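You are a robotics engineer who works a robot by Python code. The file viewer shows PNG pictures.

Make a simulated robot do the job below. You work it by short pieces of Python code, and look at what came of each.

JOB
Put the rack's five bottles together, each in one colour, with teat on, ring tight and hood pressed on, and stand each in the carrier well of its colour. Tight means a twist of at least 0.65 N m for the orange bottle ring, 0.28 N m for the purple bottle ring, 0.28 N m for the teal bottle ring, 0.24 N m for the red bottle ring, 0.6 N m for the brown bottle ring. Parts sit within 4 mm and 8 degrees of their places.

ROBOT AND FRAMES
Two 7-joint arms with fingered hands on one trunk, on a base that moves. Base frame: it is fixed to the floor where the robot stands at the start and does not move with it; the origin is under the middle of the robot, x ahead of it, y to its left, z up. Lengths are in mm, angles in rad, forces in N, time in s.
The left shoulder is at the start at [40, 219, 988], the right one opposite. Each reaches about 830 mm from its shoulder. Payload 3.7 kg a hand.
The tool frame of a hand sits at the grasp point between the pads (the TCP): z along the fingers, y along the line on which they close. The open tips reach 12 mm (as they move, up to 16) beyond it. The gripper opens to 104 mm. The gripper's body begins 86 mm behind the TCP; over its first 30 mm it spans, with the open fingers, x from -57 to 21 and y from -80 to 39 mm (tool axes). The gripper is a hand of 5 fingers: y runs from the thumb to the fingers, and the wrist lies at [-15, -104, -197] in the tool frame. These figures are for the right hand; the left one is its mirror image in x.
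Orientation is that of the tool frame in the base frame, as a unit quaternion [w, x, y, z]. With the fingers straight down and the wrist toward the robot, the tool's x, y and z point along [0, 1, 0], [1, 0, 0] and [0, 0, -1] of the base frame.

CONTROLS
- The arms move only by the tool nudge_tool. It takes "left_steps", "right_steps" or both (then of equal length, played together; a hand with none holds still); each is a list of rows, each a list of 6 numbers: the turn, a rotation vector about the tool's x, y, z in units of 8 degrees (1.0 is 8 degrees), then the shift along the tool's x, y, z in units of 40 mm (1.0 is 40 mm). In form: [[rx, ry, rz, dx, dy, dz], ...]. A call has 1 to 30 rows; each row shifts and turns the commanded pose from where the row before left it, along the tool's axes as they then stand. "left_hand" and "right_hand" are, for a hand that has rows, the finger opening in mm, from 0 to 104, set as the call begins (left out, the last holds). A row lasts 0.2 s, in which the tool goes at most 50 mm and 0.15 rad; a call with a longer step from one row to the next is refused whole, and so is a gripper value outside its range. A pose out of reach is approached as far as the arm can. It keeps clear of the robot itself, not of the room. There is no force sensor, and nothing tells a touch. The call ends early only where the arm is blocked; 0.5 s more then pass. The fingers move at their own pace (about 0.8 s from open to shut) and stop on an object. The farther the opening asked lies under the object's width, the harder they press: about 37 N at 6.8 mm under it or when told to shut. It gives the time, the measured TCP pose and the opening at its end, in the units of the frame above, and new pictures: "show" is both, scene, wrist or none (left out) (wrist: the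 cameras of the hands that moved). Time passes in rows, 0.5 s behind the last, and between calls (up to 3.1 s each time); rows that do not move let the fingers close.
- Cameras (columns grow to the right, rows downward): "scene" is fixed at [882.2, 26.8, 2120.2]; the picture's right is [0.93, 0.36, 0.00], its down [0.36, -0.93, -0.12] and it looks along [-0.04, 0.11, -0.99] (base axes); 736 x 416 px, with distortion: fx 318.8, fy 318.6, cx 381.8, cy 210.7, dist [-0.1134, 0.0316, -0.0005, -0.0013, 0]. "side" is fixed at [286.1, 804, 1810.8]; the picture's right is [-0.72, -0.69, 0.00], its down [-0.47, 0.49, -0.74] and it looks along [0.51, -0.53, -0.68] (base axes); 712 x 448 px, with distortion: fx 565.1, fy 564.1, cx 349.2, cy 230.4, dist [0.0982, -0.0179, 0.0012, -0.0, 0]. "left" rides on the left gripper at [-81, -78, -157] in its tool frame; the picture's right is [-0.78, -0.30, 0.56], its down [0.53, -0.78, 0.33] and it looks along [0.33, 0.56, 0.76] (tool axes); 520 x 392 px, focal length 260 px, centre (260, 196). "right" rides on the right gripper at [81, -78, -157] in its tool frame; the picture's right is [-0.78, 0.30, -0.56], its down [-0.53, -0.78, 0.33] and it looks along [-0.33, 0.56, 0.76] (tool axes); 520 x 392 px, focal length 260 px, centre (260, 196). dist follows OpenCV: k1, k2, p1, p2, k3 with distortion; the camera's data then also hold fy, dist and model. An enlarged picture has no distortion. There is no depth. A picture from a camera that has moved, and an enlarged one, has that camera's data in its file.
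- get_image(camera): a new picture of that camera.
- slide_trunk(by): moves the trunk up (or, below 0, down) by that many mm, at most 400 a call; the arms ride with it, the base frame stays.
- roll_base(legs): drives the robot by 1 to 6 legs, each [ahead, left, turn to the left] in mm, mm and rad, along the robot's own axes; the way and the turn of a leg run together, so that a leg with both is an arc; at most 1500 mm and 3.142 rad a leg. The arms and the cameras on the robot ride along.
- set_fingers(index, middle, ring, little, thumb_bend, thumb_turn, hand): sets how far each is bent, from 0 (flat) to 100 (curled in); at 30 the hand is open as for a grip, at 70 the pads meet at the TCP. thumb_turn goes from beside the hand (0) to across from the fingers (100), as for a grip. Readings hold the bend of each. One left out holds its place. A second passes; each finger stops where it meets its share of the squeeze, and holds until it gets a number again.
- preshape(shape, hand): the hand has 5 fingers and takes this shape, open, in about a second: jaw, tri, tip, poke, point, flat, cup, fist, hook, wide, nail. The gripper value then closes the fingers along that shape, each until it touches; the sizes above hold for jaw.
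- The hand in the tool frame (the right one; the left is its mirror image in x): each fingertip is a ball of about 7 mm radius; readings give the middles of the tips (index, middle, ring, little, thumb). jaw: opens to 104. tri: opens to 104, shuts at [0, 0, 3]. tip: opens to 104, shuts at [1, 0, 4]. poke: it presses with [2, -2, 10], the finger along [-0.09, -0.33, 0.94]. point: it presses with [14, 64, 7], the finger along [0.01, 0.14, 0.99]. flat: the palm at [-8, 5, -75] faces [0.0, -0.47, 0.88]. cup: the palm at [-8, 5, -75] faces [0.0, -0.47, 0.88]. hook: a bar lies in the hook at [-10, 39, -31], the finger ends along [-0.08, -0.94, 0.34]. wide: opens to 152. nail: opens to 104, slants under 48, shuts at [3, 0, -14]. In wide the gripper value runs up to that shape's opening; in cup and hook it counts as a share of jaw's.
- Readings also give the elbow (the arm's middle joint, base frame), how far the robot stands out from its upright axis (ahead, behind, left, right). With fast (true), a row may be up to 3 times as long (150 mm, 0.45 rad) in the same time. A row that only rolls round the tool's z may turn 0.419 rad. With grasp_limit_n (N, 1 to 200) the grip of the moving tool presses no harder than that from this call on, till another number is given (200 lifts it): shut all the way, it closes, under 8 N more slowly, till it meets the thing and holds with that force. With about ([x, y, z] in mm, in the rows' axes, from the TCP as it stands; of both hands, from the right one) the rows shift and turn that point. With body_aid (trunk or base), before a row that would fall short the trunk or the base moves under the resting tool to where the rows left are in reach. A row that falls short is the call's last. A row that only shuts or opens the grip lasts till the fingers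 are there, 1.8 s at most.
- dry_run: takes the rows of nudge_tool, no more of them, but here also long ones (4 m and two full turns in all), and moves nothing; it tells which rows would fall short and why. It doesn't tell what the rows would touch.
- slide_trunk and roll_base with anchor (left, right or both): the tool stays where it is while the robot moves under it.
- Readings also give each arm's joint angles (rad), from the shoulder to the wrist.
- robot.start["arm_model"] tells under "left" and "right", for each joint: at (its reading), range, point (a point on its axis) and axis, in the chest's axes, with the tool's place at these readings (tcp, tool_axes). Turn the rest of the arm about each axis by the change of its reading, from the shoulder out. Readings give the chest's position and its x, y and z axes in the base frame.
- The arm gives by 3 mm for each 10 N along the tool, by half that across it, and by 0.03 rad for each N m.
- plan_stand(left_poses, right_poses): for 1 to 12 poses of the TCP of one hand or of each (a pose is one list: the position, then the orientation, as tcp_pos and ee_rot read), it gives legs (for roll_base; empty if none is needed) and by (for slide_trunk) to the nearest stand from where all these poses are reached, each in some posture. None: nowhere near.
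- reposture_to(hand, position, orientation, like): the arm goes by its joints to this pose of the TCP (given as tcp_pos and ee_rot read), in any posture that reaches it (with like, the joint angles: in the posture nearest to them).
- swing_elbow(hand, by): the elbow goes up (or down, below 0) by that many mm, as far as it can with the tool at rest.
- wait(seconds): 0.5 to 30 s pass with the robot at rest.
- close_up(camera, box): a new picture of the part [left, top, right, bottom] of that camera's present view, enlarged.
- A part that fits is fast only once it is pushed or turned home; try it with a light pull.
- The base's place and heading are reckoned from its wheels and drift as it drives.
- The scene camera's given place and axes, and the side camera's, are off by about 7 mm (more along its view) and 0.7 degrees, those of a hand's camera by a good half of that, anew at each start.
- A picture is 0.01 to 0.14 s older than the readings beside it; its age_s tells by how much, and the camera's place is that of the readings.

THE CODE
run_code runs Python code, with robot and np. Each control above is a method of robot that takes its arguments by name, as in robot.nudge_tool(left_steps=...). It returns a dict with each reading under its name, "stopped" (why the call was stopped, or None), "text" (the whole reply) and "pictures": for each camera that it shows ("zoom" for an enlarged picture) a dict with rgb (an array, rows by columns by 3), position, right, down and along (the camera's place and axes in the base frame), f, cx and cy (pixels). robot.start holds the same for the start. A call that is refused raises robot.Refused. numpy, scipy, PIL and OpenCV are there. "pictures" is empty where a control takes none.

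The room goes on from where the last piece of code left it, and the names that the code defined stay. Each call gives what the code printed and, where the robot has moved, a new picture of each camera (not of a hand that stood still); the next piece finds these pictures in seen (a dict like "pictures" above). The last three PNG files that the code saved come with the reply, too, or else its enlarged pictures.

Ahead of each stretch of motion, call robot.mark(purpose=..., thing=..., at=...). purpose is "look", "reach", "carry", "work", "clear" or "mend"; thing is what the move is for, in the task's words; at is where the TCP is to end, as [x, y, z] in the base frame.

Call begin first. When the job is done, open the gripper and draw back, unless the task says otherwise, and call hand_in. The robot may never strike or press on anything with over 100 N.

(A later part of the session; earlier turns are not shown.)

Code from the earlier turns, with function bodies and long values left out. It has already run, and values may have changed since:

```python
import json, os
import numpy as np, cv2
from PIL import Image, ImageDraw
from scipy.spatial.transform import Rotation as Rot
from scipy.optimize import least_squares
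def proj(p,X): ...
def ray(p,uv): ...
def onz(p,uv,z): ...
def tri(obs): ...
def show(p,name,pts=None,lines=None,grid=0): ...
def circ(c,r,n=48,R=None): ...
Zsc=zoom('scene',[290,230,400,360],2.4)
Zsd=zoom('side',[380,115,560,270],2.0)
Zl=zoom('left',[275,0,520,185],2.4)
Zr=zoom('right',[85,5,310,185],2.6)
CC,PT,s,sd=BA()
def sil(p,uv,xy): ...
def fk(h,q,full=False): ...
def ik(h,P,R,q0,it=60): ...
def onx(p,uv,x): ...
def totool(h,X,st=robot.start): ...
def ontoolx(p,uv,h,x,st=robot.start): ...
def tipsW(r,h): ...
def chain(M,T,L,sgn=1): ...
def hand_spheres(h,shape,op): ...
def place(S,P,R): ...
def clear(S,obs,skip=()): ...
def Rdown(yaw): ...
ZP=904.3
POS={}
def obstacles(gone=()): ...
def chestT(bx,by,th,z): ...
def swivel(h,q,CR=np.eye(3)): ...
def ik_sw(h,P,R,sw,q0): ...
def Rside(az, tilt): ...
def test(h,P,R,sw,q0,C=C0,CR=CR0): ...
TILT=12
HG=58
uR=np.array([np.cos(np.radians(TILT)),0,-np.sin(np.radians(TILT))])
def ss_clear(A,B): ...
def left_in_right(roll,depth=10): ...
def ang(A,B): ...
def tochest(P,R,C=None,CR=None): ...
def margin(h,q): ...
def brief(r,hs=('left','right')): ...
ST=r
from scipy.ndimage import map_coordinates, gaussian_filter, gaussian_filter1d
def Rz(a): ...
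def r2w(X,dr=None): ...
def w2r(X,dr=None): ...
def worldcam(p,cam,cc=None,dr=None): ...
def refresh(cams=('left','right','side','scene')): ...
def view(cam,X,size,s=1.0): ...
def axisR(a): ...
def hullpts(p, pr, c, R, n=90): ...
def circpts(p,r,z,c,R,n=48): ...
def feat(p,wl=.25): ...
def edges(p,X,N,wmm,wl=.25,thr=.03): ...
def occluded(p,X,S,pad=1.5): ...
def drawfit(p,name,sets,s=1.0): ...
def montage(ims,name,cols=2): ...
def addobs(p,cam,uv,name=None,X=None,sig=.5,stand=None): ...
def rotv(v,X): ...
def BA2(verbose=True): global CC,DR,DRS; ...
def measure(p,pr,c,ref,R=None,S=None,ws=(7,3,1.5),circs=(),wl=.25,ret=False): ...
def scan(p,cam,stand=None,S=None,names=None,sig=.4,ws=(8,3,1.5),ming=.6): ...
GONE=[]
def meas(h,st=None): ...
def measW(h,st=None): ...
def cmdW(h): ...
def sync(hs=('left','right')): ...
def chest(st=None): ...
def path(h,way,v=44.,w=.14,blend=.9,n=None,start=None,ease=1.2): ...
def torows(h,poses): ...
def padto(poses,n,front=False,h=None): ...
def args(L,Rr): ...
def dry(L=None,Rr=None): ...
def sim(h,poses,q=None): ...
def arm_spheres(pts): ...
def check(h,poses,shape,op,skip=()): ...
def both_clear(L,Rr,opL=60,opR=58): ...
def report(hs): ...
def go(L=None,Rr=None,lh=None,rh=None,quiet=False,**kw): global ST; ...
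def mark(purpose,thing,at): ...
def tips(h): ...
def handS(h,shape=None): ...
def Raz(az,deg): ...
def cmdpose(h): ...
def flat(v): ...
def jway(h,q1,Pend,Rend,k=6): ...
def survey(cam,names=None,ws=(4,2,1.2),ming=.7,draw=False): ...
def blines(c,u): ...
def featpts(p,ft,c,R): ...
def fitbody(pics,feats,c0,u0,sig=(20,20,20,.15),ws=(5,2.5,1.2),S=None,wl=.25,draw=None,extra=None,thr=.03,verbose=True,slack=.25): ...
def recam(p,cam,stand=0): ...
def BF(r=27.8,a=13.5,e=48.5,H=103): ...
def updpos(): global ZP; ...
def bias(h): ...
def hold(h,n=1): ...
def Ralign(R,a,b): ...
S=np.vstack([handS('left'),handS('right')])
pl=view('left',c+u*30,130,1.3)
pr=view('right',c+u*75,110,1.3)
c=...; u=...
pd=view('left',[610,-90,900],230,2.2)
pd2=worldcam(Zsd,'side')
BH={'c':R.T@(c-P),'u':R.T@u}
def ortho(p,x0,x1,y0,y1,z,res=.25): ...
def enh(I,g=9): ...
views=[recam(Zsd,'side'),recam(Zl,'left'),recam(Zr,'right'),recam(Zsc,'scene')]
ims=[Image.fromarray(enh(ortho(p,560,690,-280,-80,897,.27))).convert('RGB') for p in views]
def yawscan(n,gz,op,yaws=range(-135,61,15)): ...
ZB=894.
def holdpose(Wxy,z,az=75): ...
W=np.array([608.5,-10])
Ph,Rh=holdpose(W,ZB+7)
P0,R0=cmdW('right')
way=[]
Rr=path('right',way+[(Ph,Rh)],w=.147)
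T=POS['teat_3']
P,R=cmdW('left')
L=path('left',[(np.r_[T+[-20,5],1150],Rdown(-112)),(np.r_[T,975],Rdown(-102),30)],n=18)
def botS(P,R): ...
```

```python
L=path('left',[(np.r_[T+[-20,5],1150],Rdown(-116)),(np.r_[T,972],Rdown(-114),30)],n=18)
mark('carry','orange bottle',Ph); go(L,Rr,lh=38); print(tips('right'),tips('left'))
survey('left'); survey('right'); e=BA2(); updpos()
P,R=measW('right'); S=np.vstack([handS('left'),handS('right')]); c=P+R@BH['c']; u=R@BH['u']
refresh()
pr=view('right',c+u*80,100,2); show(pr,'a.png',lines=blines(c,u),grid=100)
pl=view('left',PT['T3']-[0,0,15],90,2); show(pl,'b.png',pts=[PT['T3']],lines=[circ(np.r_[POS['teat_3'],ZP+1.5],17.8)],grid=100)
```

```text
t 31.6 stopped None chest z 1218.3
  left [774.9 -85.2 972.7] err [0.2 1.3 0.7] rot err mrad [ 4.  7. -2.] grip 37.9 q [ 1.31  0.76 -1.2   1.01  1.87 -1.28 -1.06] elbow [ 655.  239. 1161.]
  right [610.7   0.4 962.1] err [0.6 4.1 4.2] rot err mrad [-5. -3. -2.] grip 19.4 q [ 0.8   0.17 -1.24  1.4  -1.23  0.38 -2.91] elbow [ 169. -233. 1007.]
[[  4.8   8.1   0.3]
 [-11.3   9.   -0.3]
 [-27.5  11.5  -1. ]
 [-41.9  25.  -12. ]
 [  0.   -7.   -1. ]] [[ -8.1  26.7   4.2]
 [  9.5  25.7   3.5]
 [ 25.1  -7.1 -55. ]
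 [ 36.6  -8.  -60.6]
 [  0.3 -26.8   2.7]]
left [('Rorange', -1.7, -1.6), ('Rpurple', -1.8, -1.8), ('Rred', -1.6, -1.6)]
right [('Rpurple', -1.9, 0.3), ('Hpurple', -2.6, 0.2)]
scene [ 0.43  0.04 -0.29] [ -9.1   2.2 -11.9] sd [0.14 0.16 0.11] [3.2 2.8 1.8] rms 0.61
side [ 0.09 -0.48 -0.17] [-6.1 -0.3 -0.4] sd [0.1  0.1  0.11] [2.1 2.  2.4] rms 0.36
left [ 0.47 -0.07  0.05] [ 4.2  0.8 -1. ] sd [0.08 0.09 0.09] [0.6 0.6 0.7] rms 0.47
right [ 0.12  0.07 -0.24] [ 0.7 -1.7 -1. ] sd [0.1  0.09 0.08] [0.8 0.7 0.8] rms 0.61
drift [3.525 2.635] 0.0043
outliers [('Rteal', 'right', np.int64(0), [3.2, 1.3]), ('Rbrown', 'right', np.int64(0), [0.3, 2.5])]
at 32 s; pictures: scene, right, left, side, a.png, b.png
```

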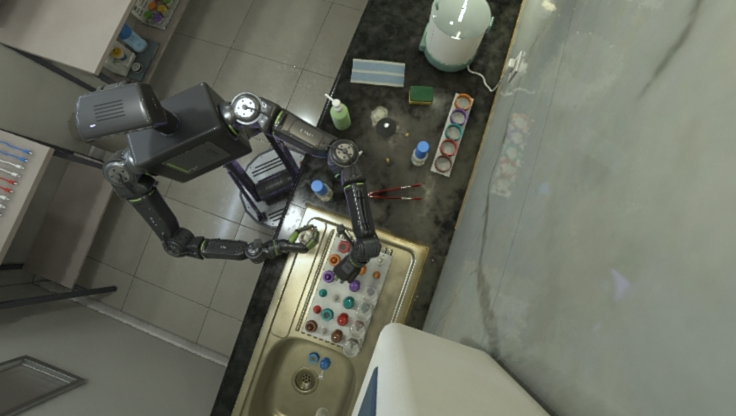

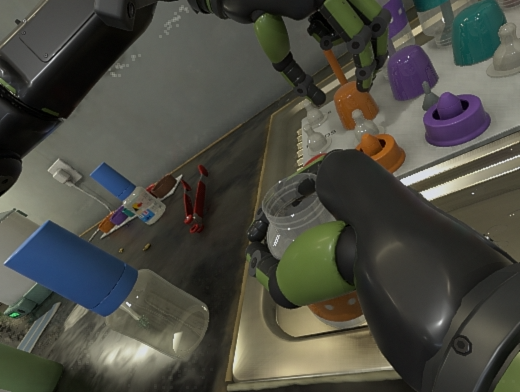

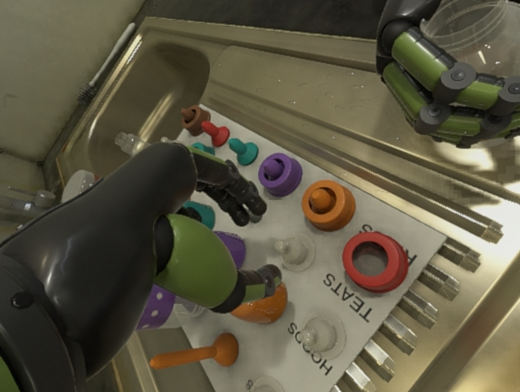

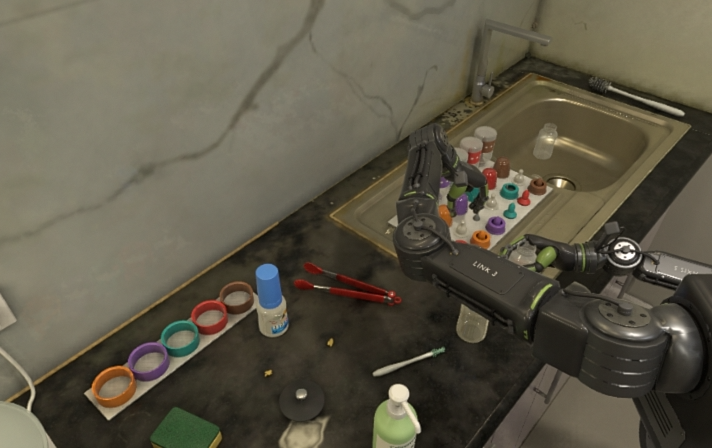

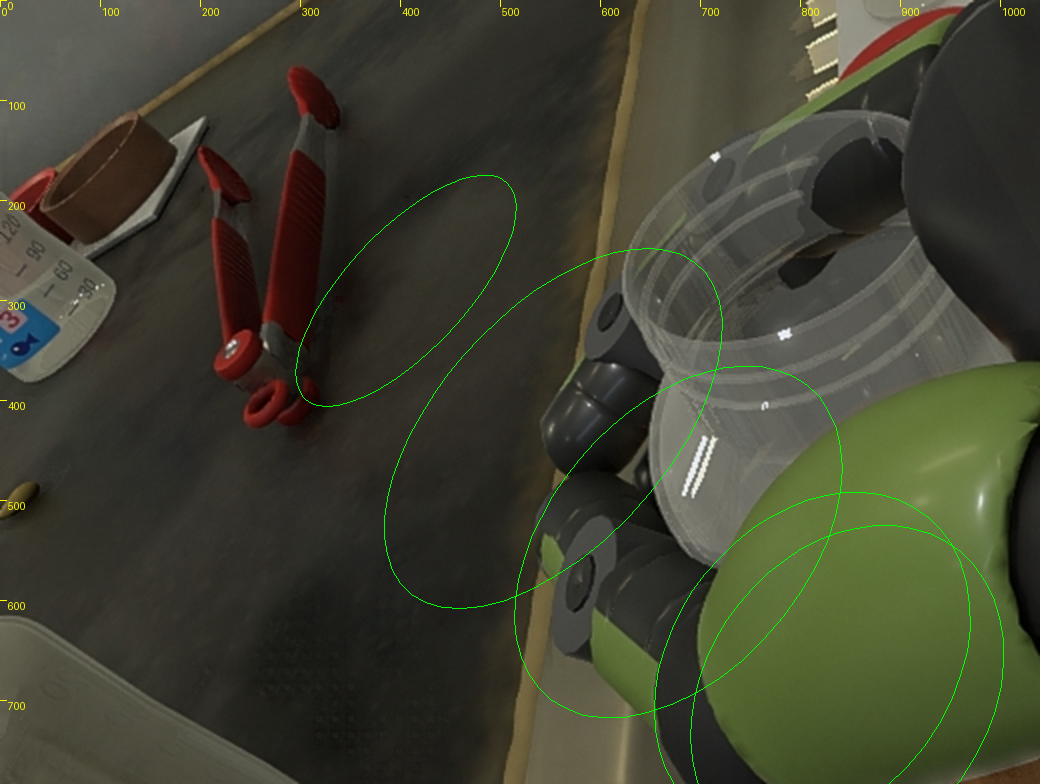

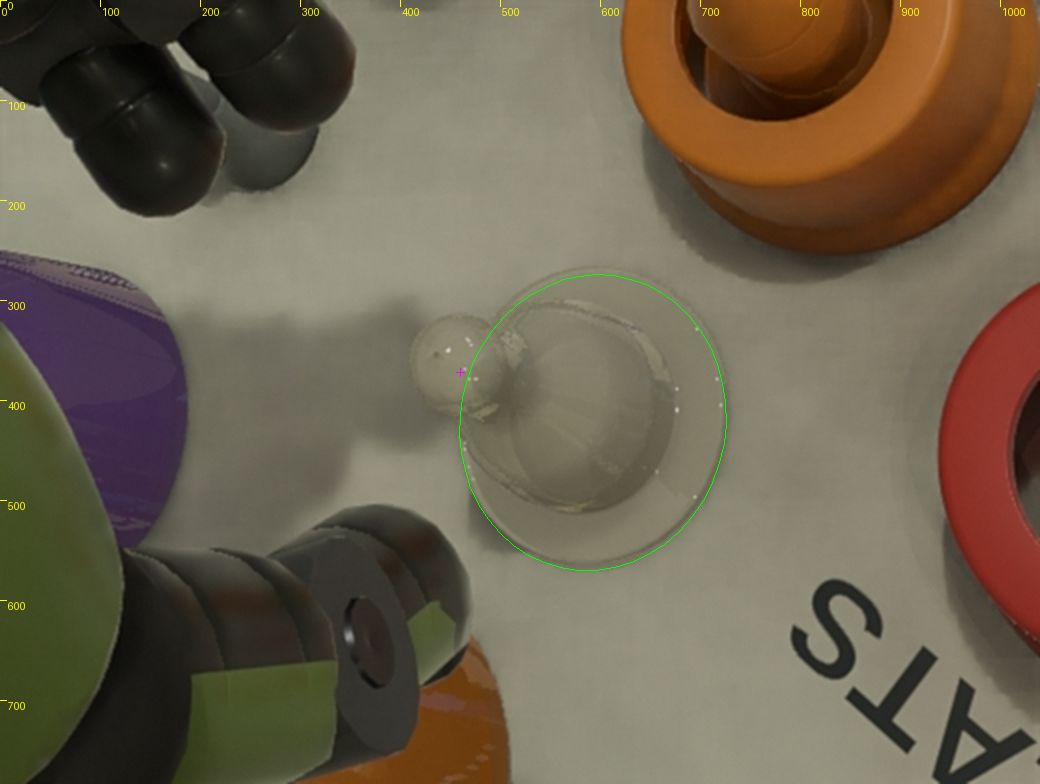

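```python
print(ST['right_bend'])
g=P+R@np.array([20,0,-40.])
pr=view('right',g+[0,0,-5],150,2.2); show(pr,'a.png',grid=100)
pl=view('left',g+[0,0,0],120,2.2); show(pl,'b.png',grid=100)
ps=view('scene',g,170,1.0); pd=view('side',g,170,1.0)
montage([Image.fromarray(ps['rgb']),Image.fromarray(pd['rgb'])],'c.png')
```

```text
[71.0, 71.0, 68.0, 58.0, 64.0, 100.0]
at 32 s; pictures: a.png, b.png, c.png
```

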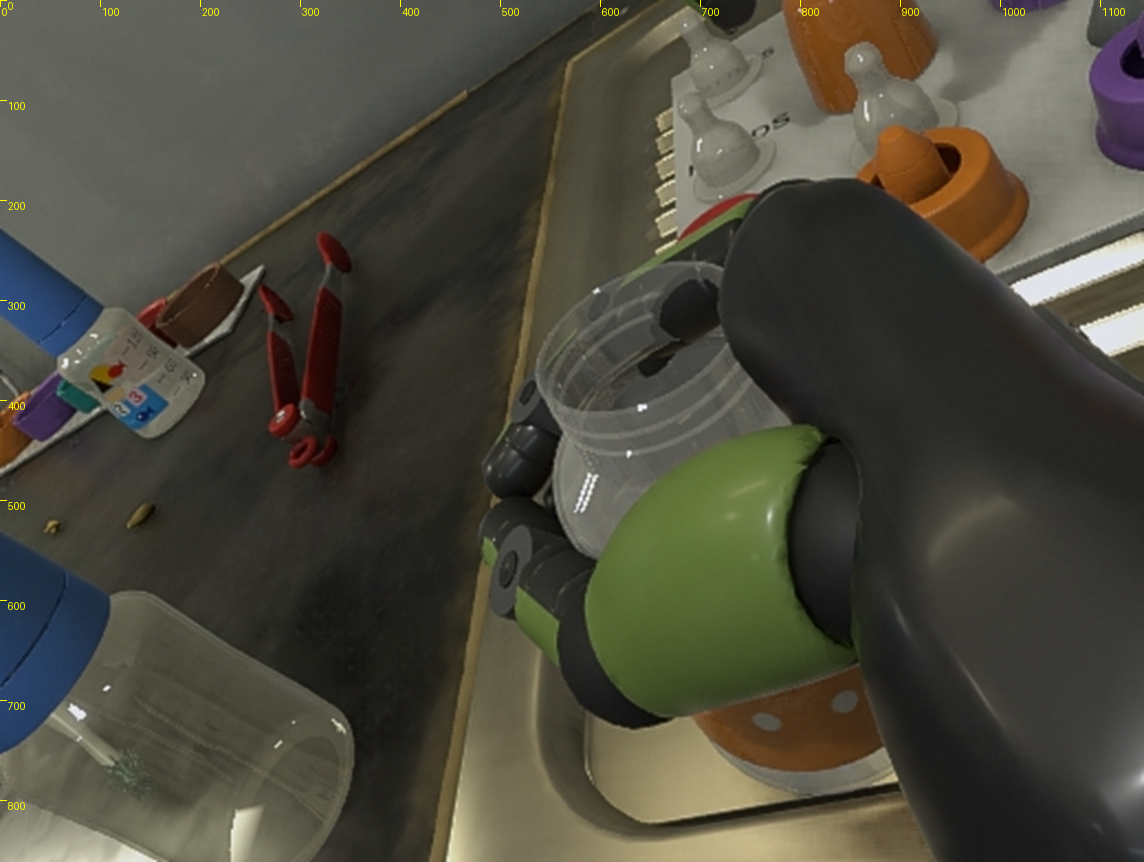

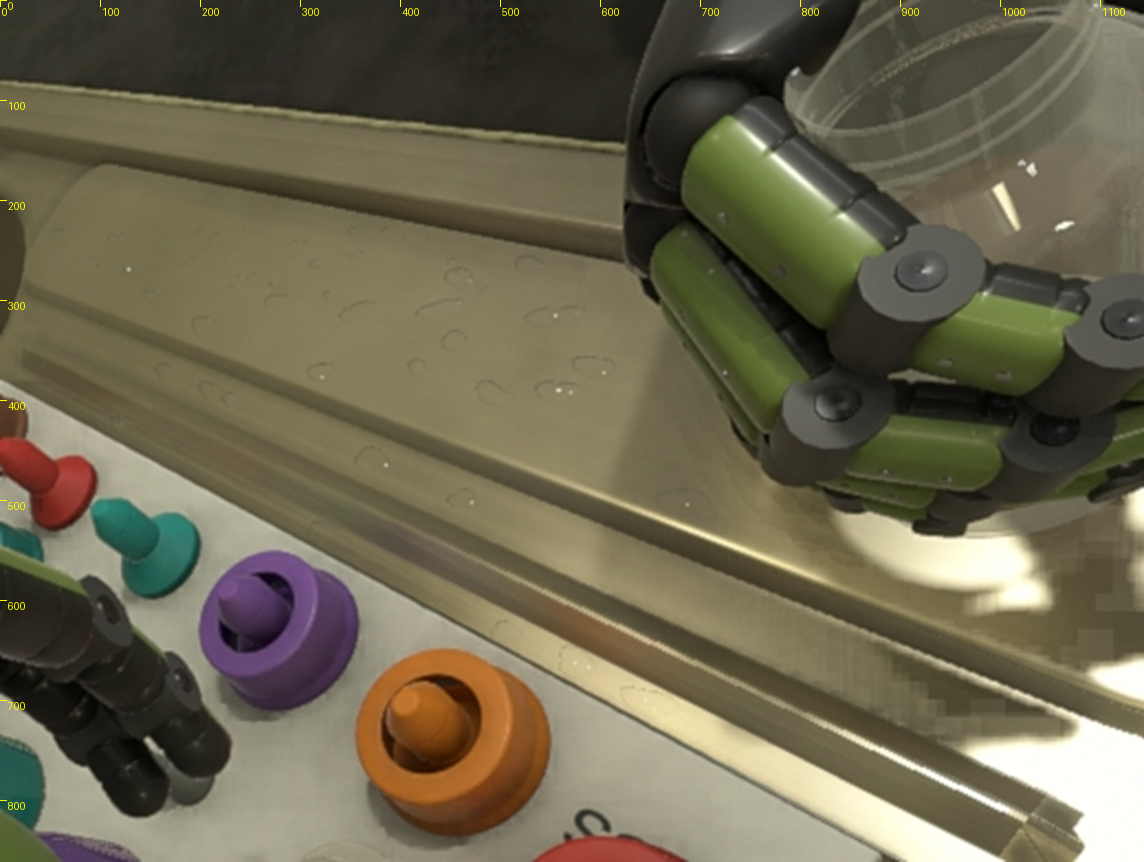

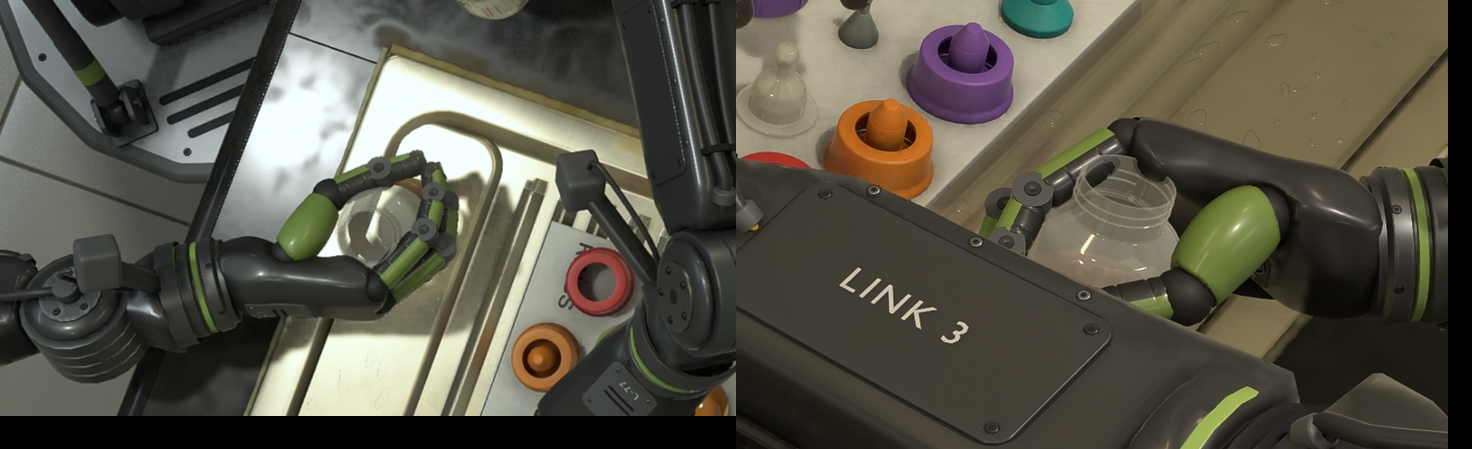

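```python
M,e=tri([(pr,(640,338)),(pl,(940,58)),(pd,(389,178)),(ps,(368,237))]); print(M,e,R.T@(M-P))
def fitman(items,c0,u0,sig=(30,30,30,.5),extra=None,verbose=True):
    # items: (picture, r, h, [pixels on that circle]) or (picture,'side',r,[pixels on the cylinder's outline])
    R0=axisR(u0); c0=np.array(c0,float)
    def pose(x): return c0+x[:3],R0@Rot.from_rotvec([x[3],x[4],0]).as_matrix()
    def f(x,full=True):
        c,Rb=pose(x); r=[]
        for p,a,b_,uvs in items:
            if a=='side':
                for uv in uvs:
                    o,d=ray(p,uv); n=np.cross(d,Rb[:,2]); r.append(abs((c-o)@n)/np.linalg.norm(n)-b_)
            else:
                X=circ(c+Rb[:,2]*b_,a,360,Rb); q=proj(p,X); k=p['f']/((X.mean(0)-p['position'])@p['along'])
                for uv in uvs:
                    i=np.argmin(np.linalg.norm(q[:-1]-uv,axis=1)); t=q[i+1]-q[i-1 if i else -2]; t/=np.linalg.norm(t); w=np.array(uv)-q[i]; r.append((t[0]*w[1]-t[1]*w[0])/k)
        return np.r_[np.array(r)/.5,x/np.array([*sig[:3],sig[3],sig[3]])] if full else np.array(r)
    s=least_squares(f,np.zeros(5),x_scale=[1,1,1,.02,.02],diff_step=None); c,Rb=pose(s.x)
    if verbose: print('manual fit',c.round(1),Rb[:,2].round(3),'res',f(s.x,False).round(1).tolist())
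    return c,Rb[:,2]
u0=np.array([0,-.15,1.]); u0/=np.linalg.norm(u0)
c,u=fitman([(pr,17.3,103,[(538,372),(560,320),(597,290),(680,262),(720,267),(600,413),(660,400),(555,405)]),(pl,17.3,103,[(787,100),(830,135),(920,128),(1020,80),(1090,15),(900,35)]),
 (pr,27.8,13.8,[(705,722),(745,757),(800,771),(880,753)]),(pr,27.8,2,[(760,778),(815,794),(875,780)]),(pd,17.3,103,[(343,168),(375,157),(432,183),(405,198)])],M-u0*103,u0)
print('mouth',c+u*103,'in hand',R.T@(c-P),R.T@u,R.T@(c+u*103-P),'tilt',np.degrees(np.arccos(u[2])))
ims=[]
for p in (pr,pl,ps,pd):
    show(p,'t.png',lines=blines(c,u)); im=Image.open('t.png'); ims.append(im.resize((700,int(700*im.height/im.width)),Image.LANCZOS))
montage(ims,'a.png'); os.remove('t.png')
```

```text
[603.438 -51.282 998.022] [1.2, 2.7, 2.2, 0.5] [ 21.55    7.878 -59.125]
manual fit [601.1 -35.1 896.9] [ 0.027 -0.155  0.987] res [-0.8, -0.1, -0.1, 0.3, 1.1, -0.5, 0.3, -0.7, 0.0, -2.3, -1.3, -0.0, 1.9, -6.8, -0.7, 0.3, 0.8, 1.6, -0.4, -0.1, -0.8, -0.7, -0.7, 0.8, -4.4]
mouth [603.831 -51.105 998.65 ] in hand [-72.137  -4.365 -19.653] [ 0.916  0.122 -0.382] [ 22.207   8.248 -59.011] tilt 9.075965930637178
at 32 s; pictures: a.png
```

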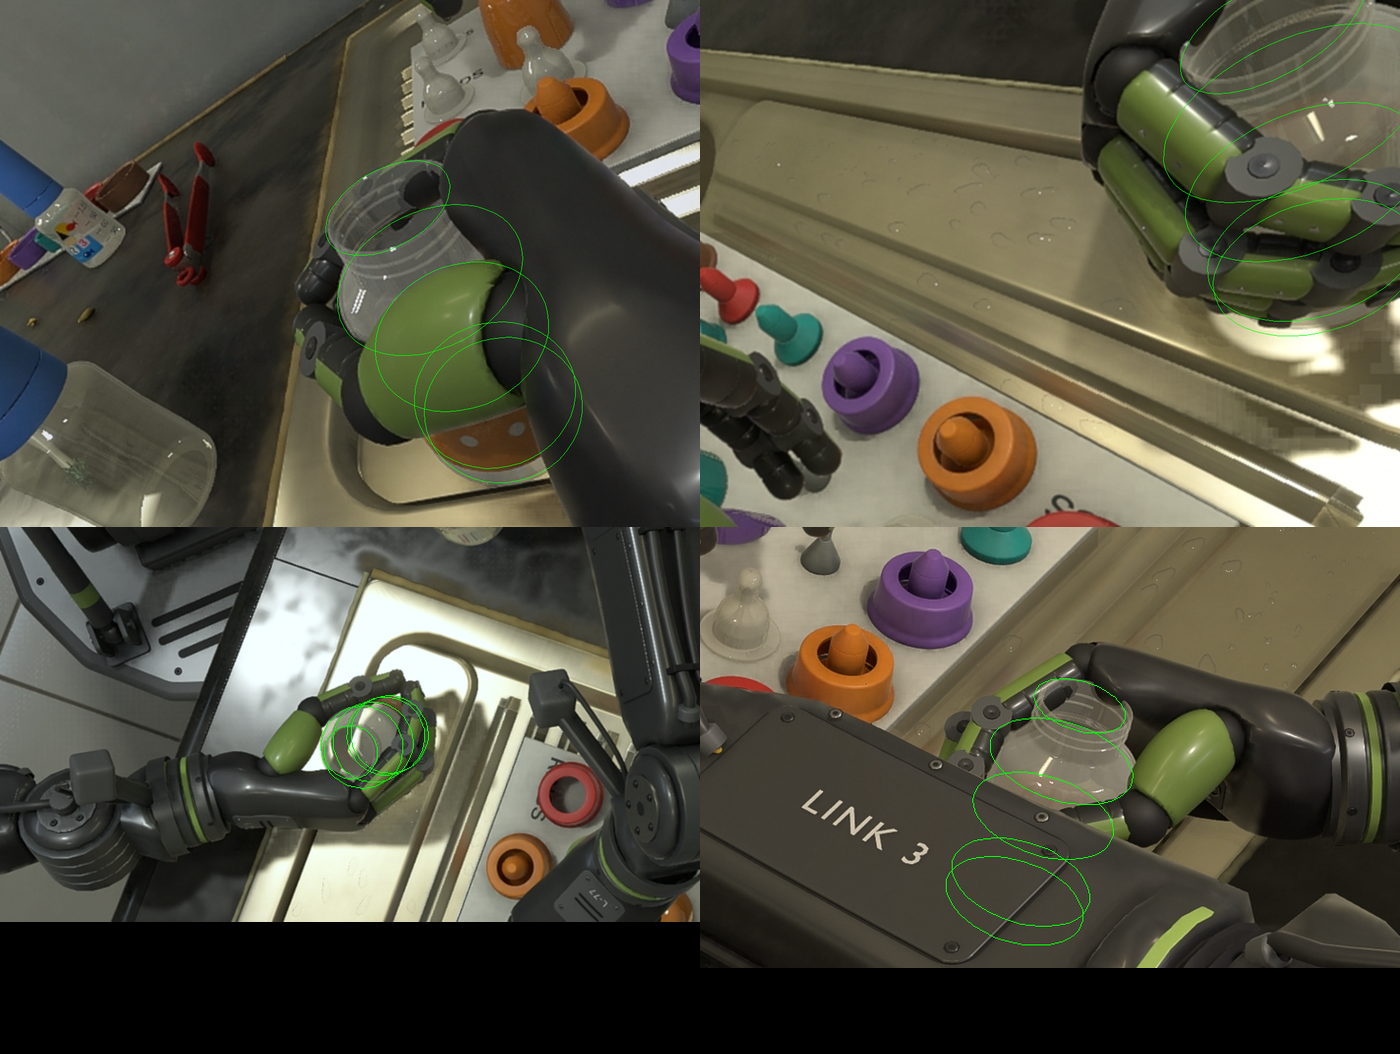

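```python
P,R=measW('right'); BH={'c':R.T@(c-P),'u':R.T@u}
Rn=Ralign(R,u,np.array([0,0,1.])); Pn=np.array([606,-33,893.8])-Rn@BH['c']
Rr=path('right',[(Pn,Rn,8)],w=.06); check('right',Rr,'jaw',20)
pl=view('left',PT['T3']-[0,0,15],90,2); addobs(pl,'left',(460,364),name='T3',sig=.35)
T=onz(pl,(460,364),PT['T3'][2])[:2]; print(T,POS['teat_3'],ZP)
G=np.r_[T,ZP+16]-bias('left')*.5
L=path('left',[(G,Rdown(-114),17)]); check('left',L,'tri',38,skip=['teat_3'])
mark('mend','orange bottle',Pn)
go(L,Rr); print(tips('right'))
refresh(); P,R=measW('right'); c=P+R@BH['c']; u=R@BH['u']; print(c,u)
pr=view('right',c+u*60,130,1.4); show(pr,'t.png',lines=blines(c,u)); i1=Image.open('t.png').copy()
pl=view('left',np.r_[T,ZP+15],90,1.4); show(pl,'t.png',pts=r2w(tipsW(ST,'left')),lines=[circ(np.r_[T,ZP+1.5],17.8)]); i2=Image.open('t.png').copy(); os.remove('t.png')
montage([i1,i2],'a.png')
```

```text
right 4 rows; clear (59.0, 'ring_orange', 0) over top 9 arm 226.7 ik err 0.000 margin 0.07 q [ 0.92  0.17 -1.41  1.43 -1.4   0.25 -2.75] elbow [ 188. -248. 1032.]
[773.497 -87.363] [774.094 -86.658] 902.9328909570013
left 5 rows; clear (8.5, 'tpeg_orange', 4) over top 2 arm 35.4 ik err 0.000 margin 0.74 q [ 1.22  0.72 -1.21  0.96  1.86 -1.19 -1.13] elbow [ 653.  235. 1137.]
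t 33.0 stopped None chest z 1218.3
  left [773.9 -86.6 919.1] err [0.5 1.4 0.5] rot err mrad [ 4.  7. -2.] grip 37.9 q [ 1.23  0.74 -1.23  0.98  1.88 -1.19 -1.13] elbow [ 650.  236. 1138.]
  right [614.6  11.5 956. ] err [ 0.1 -0.7  3.1] rot err mrad [-7. -6. -2.] grip 17.9 q [ 0.95  0.18 -1.44  1.44 -1.44  0.23 -2.69] elbow [ 183. -254. 1036.]
[[  5.8   7.1  -0.7]
 [-11.3   9.4   0. ]
 [-27.5  11.5  -1. ]
 [-41.2  24.5 -13.3]
 [ -2.9  -5.6  -2.4]]
[606.379 -34.103 897.173] [-0.006  0.007  1.   ]
at 33 s; pictures: scene, right, left, side, a.png
```

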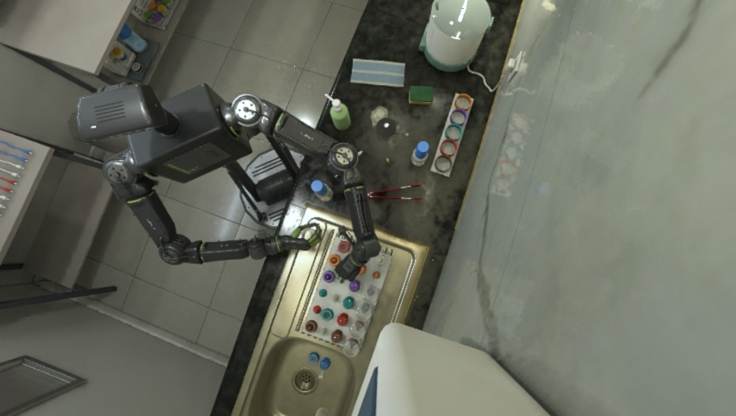

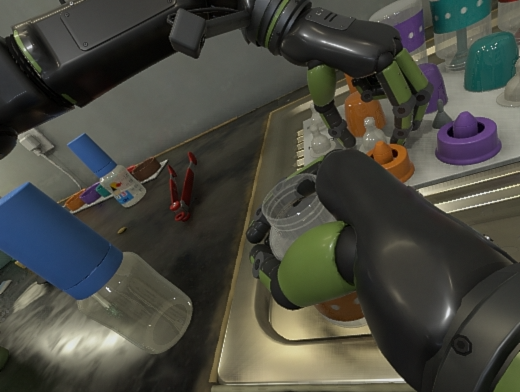

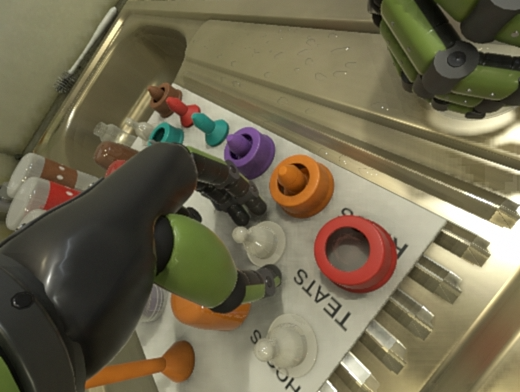

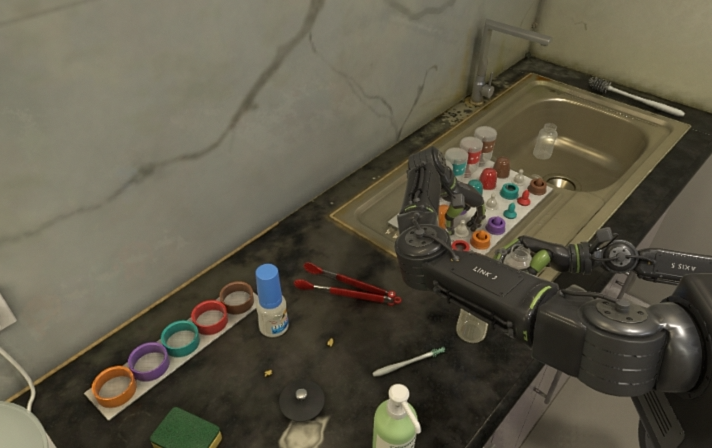

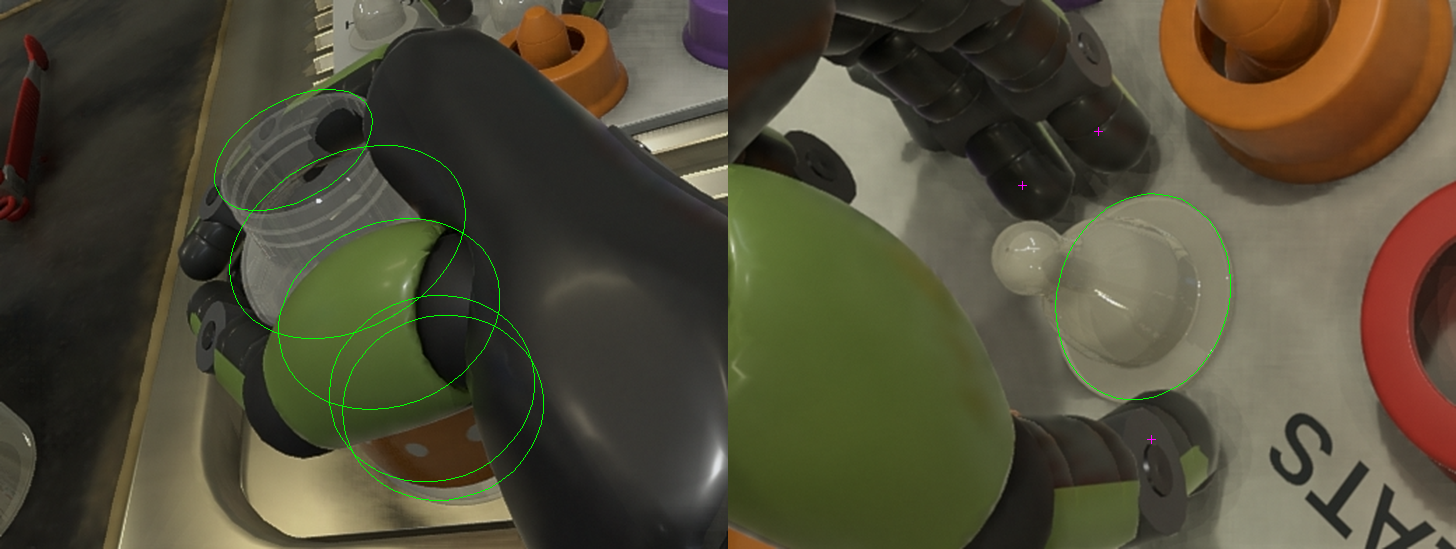

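```python
mark('reach','teat',cmdW('left')[0])
go(hold('left'),hold('right'),lh=0,rh=100,grasp_limit_n=6); print(tips('left'),tips('right'))
refresh()
pr=view('right',c+u*60,130,1.4)
pl=view('left',np.r_[T,ZP+15],90,1.4); show(pl,'t.png',pts=r2w(tipsW(ST,'left')),lines=[circ(np.r_[T,ZP+1.5],17.8)]); i2=Image.open('t.png').copy()
show(pr,'t.png',lines=blines([606,-34,895.5],[0,0,1])); i1=Image.open('t.png').copy(); os.remove('t.png')
montage([i1,i2],'a.png')
```

```text
t 34.9 stopped None chest z 1218.3
  left [773.7 -86.6 919.6] err [0.3 1.4 1. ] rot err mrad [ 4.  7. -2.] grip 14.9 q [ 1.23  0.74 -1.23  0.98  1.88 -1.19 -1.13] elbow [ 652.  238. 1143.]
  right [615.6  12.6 953.8] err [1.1 0.4 0.9] rot err mrad [-0. -0. -0.] grip 96.2 q [ 0.94  0.18 -1.43  1.44 -1.43  0.23 -2.7 ] elbow [ 183. -253. 1034.]
[[ -9.8  11.7   3.5]
 [  9.3  15.1   3.8]
 [ 24.5  -6.9 -59.7]
 [ 36.3  -7.8 -66.1]
 [  0.5 -16.7   3. ]] [[  4.7  54.9   3.9]
 [-11.1  56.5   3.2]
 [-27.1  58.3  -0.2]
 [-43.   55.9 -19.1]
 [ -1.  -57.3   2.5]]
at 35 s; pictures: scene, right, left, side, a.png
```

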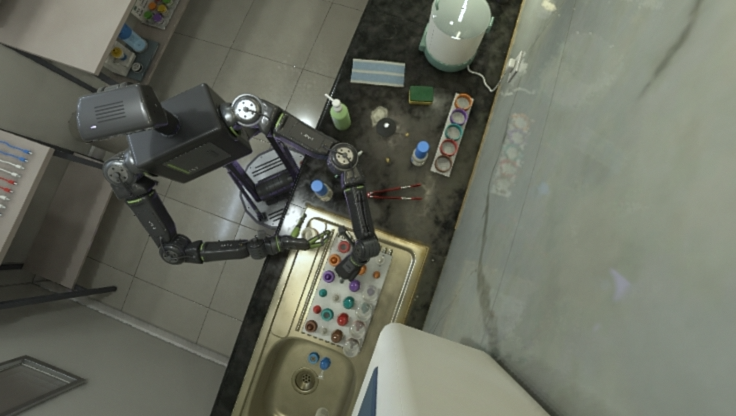

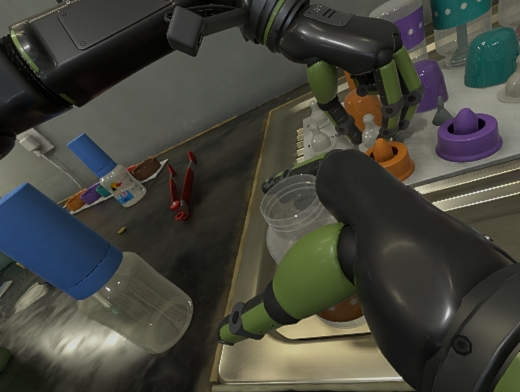

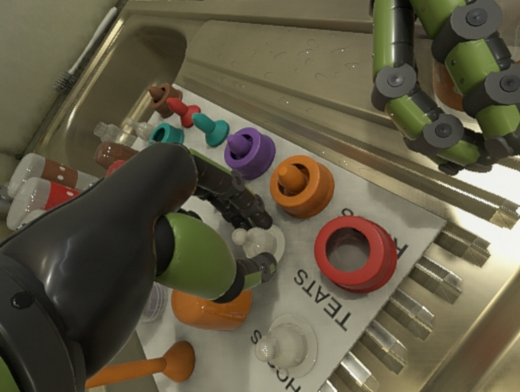

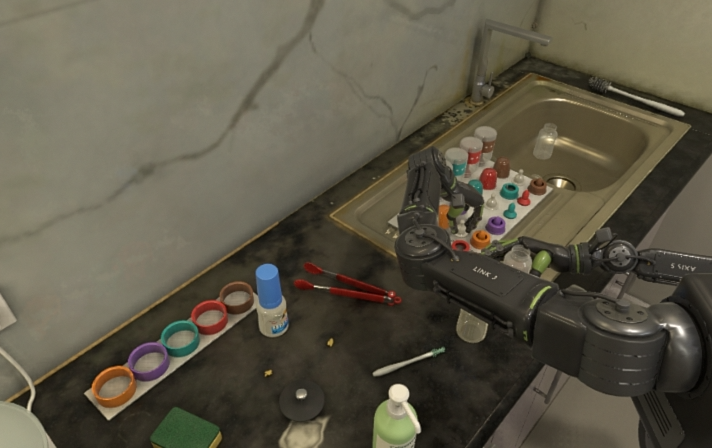

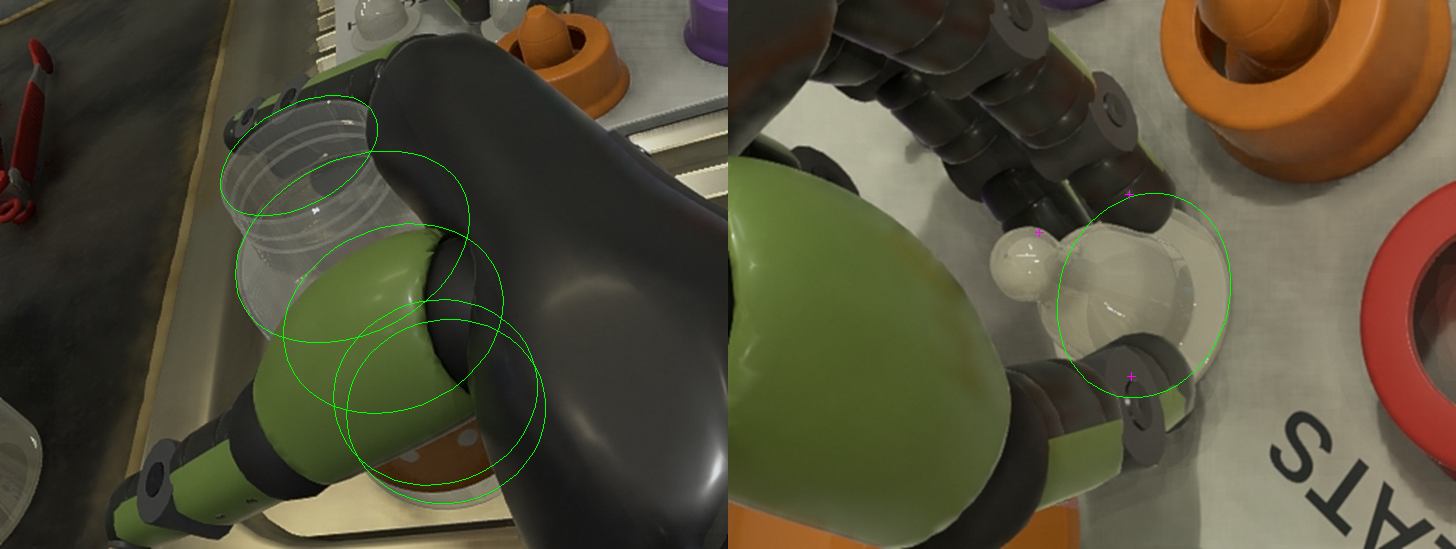

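```python
GONE.append('teat_3')
TILT=20; HG=50; uR=np.array([np.cos(np.radians(TILT)),0,-np.sin(np.radians(TILT))]); Z0=2.0; AZ=82
C0,CR0=chest()
for az in (75,82,90): print(az,test('right',[606,-34,945],Rside(az,TILT),-30,ST['right_joint angles'],C0,CR0))
POS['bottle_W']=np.array([606,-34.]); 
P,R=cmdW('right'); Rg=Rside(AZ,TILT)
Pb=np.array([606,-34,895.5+HG])-52*flat(Rg[:,2])+[0,0,4]
Rr=path('right',[(P-35*flat(R[:,2]),R,22),(Pb,Rg,28)])
bot={'b':[(606,-34,895,971,27.7),(606,-34,971,999,19)]}
print([clear(place(hand_spheres('right','jaw',98),*x),bot)[0] for x in Rr],clear(place(hand_spheres('right','jaw',10),*Rr[-1]),bot))
del POS['bottle_W']; check('right',Rr,'jaw',98)
P,R=cmdW('left')
L=path('left',[(P+[0,0,15],R,12),(P+[0,0,60],R,30),(np.array([690,-55,1055]),Rdown(-100))]); check('left',L,'tri',16,skip=['tpeg_orange']); both_clear(L,Rr,20,98)
if dry(L,Rr):
    mark('mend','orange bottle',Pb); go(L,Rr)
    ST=robot.preshape(shape='tri',hand='right'); print(tips('right'),tips('left'))
    refresh(); S=np.vstack([handS('left'),handS('right')])
    c=np.array([606,-34,895.5]); pr=view('right',c+[0,0,60],130,1.4); pl=view('left',c+[0,0,60],130,1.4)
    BOT=[('arc',27.8,13.8),('arc',27.8,48.1),('hull',[(27.8,3),(27.8,74)],(10,60)),('back',27.8,48.1)]
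    c,u=fitbody([pr,pl],BOT,c,[0,0,1],sig=(5,5,3,.03),S=S,draw='a.png')
```

```text
75 (array([ 0.88 ,  0.212, -1.28 ,  1.361, -1.276,  0.432, -2.821]), 0.0, array([ 170., -252., 1023.]), -30)
82 (array([ 0.868,  0.148, -1.183,  1.235, -1.182,  0.639, -3.002]), 0.13, array([ 184., -239., 1020.]), -35)
90 (array([ 0.795,  0.031, -0.934,  1.135, -1.395,  0.933, -3.002]), 1.18, array([ 201., -207., 1005.]), -50)
[-0.1, 7.1, 12.3, 22.6, 33.2, 38.2] (13.3, 'b')
right 6 rows; clear (35.1, 'ring_orange', 3) over top 3 arm 232.9 ik err 0.007 margin 0.00 q [ 0.67  0.04 -0.66  1.19 -1.57  1.03 -3.  ] elbow [ 183. -193.  981.]
left 7 rows; clear (8.8, 'ring_orange', 0) over top 6 arm 39.7 ik err 0.001 margin 0.76 q [ 1.42  1.05 -1.25  1.69  1.73 -1.15 -0.35] elbow [ 659.  326. 1197.]
between hands min 68 at 4
dry: every row is in reach
t 36.8 stopped None chest z 1220.6
  left [ 689.   -56.8 1054.4] err [-1.  -1.8 -0.6] rot err mrad [-2.  0.  3.] grip 14.9 q [ 1.41  1.05 -1.24  1.7   1.72 -1.15 -0.35] elbow [ 658.  325. 1201.]
  right [597.8 -85.5 951.1] err [-1.   0.   1.6] rot err mrad [ 2.  3. -4.] grip 96.2 q [ 0.66  0.04 -0.66  1.19 -1.57  1.03 -3.  ] elbow [ 175. -192.  982.]
[[  9.4  57.7   2.7]
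 [ -8.6  57.8   3.7]
 [-24.8  -8.  -49.8]
 [-37.1  -9.  -55.8]
 [  0.1 -59.9   1. ]] [[ -9.8  11.7   3.5]
 [  7.7  15.    2.6]
 [ 25.4  -3.8 -65.1]
 [ 36.8  -4.9 -71.1]
 [  0.5 -16.7   3. ]]
fit [605.2 -35.1 894.4] axis [0.025, 0.048, 0.999] sd [0.3 0.3 0.4] [0.3 0.4] feat(pic,j,n,good,bias) [(0, 0, 29, 29, 0.17), (0, 1, 30, 23, -0.21), (0, 2, 36, 21, -0.42), (0, 3, 9, 2, 1.21), (1, 0, 5, 1, 2.35), (1, 1, 10, 4, -0.47), (1, 2, 12, 5, 0.34), (1, 3, 15, 6, -0.61)]
at 38 s; pictures: scene, right, left, side, a.png
```

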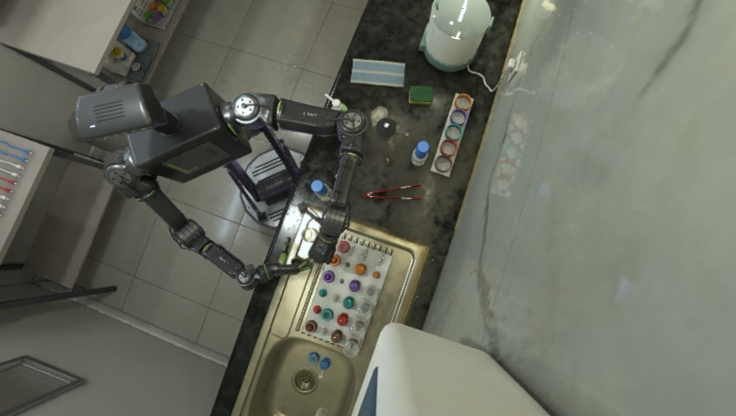

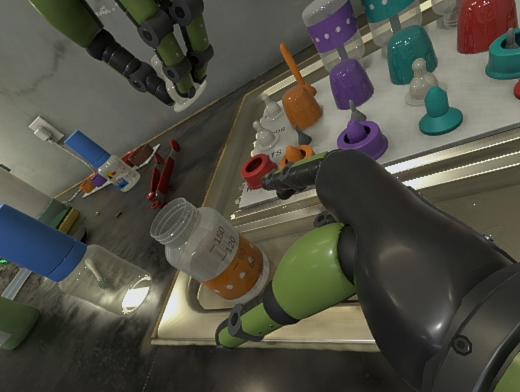

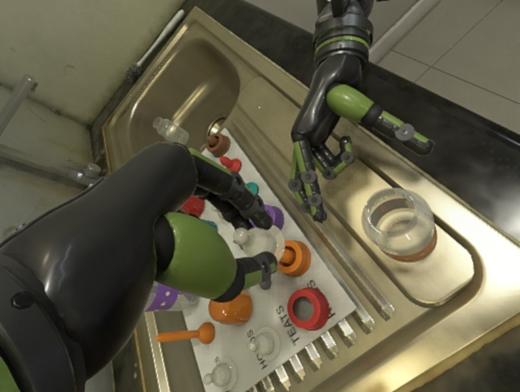

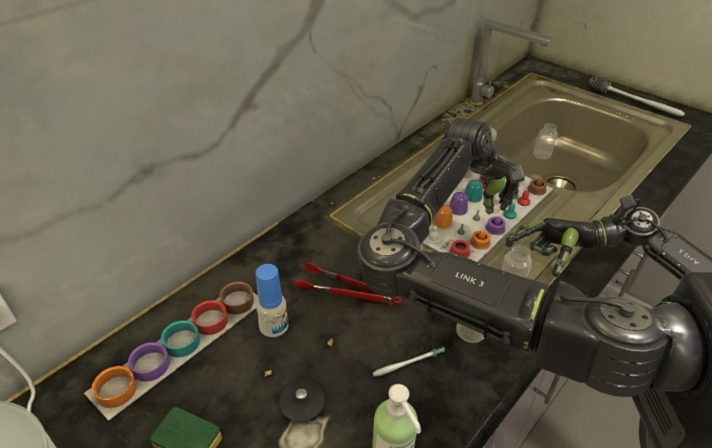

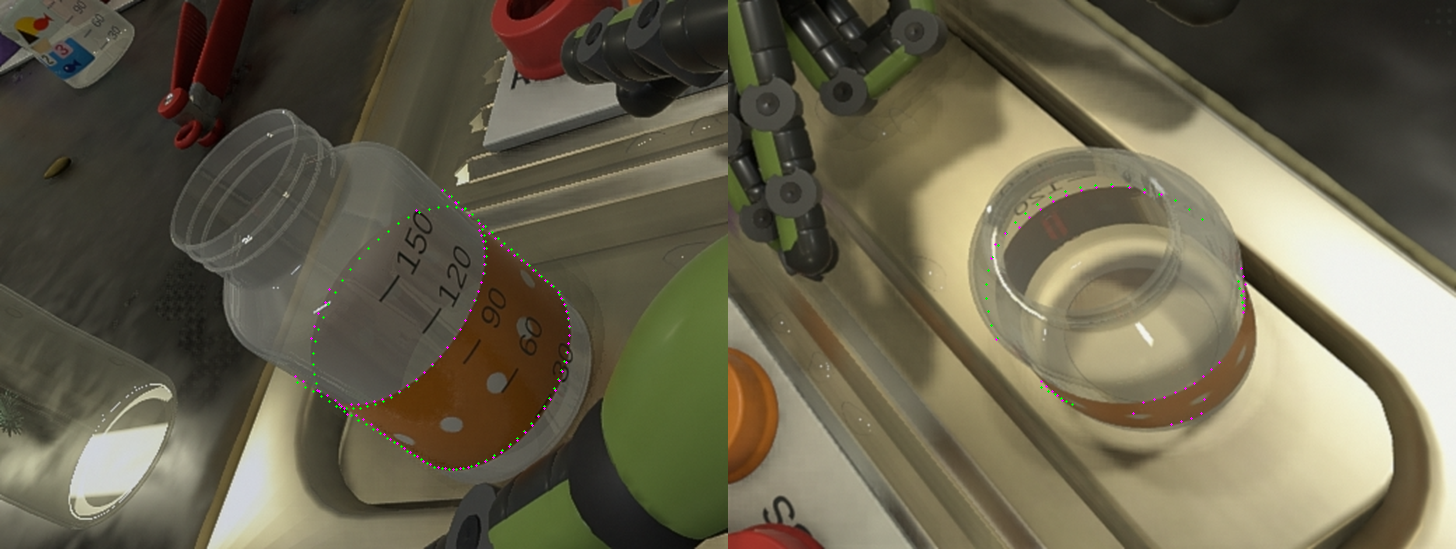

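```python
BOT=[('arc',27.8,13.8),('arc',27.8,48.1),('hull',[(27.8,3),(27.8,74)],(10,60))]
c,u=fitbody([pr,pl],BOT,[606,-34,895.5],[0,0,1],sig=(5,5,3,.002),S=None,slack=.6)
def necklines(c,u):
    R=axisR(u); return [circ(np.array(c)+R[:,2]*z,r,R=R) for r,z in [(17.,103),(17.,88),(27.7,76)]]
p1=view('right',c+[0,0,92],62,2); show(p1,'a.png',lines=necklines(c,u),grid=100)
p2=view('left',c+[0,0,80],80,2); show(p2,'b.png',lines=necklines(c,u),grid=100)
P,R=measW('left'); g=P+R@[0,0,5]
p3=view('left',g,70,1.5); p4=view('right',g,70,1.5)
def teatlines(c,u):
    R=axisR(u); return [circ(np.array(c)+R[:,2]*z,r,R=R) for r,z in [(17.9,0),(17.9,2),(12.4,2)]]
tc=P+R@[0,-1,16.5]
ims=[]
for p in (p3,p4):
    show(p,'t.png',lines=teatlines(tc,[0,0,1]),pts=[tc+[0,0,33]],grid=100); ims.append(Image.open('t.png').copy())
os.remove('t.png'); montage(ims,'c.png')
```

```text
fit [605.6 -32.7 896.1] axis [-0.0, 0.0, 1.0] sd [0.4 0.5 0.7] [0.1 0.1] feat(pic,j,n,good,bias) [(0, 0, 29, 1, 0.83), (0, 1, 28, 25, -0.08), (0, 2, 35, 21, -0.42), (1, 0, 12, 0, 1.12), (1, 1, 14, 14, -0.06), (1, 2, 14, 11, 0.03)]
at 38 s; pictures: a.png, b.png, c.png
```

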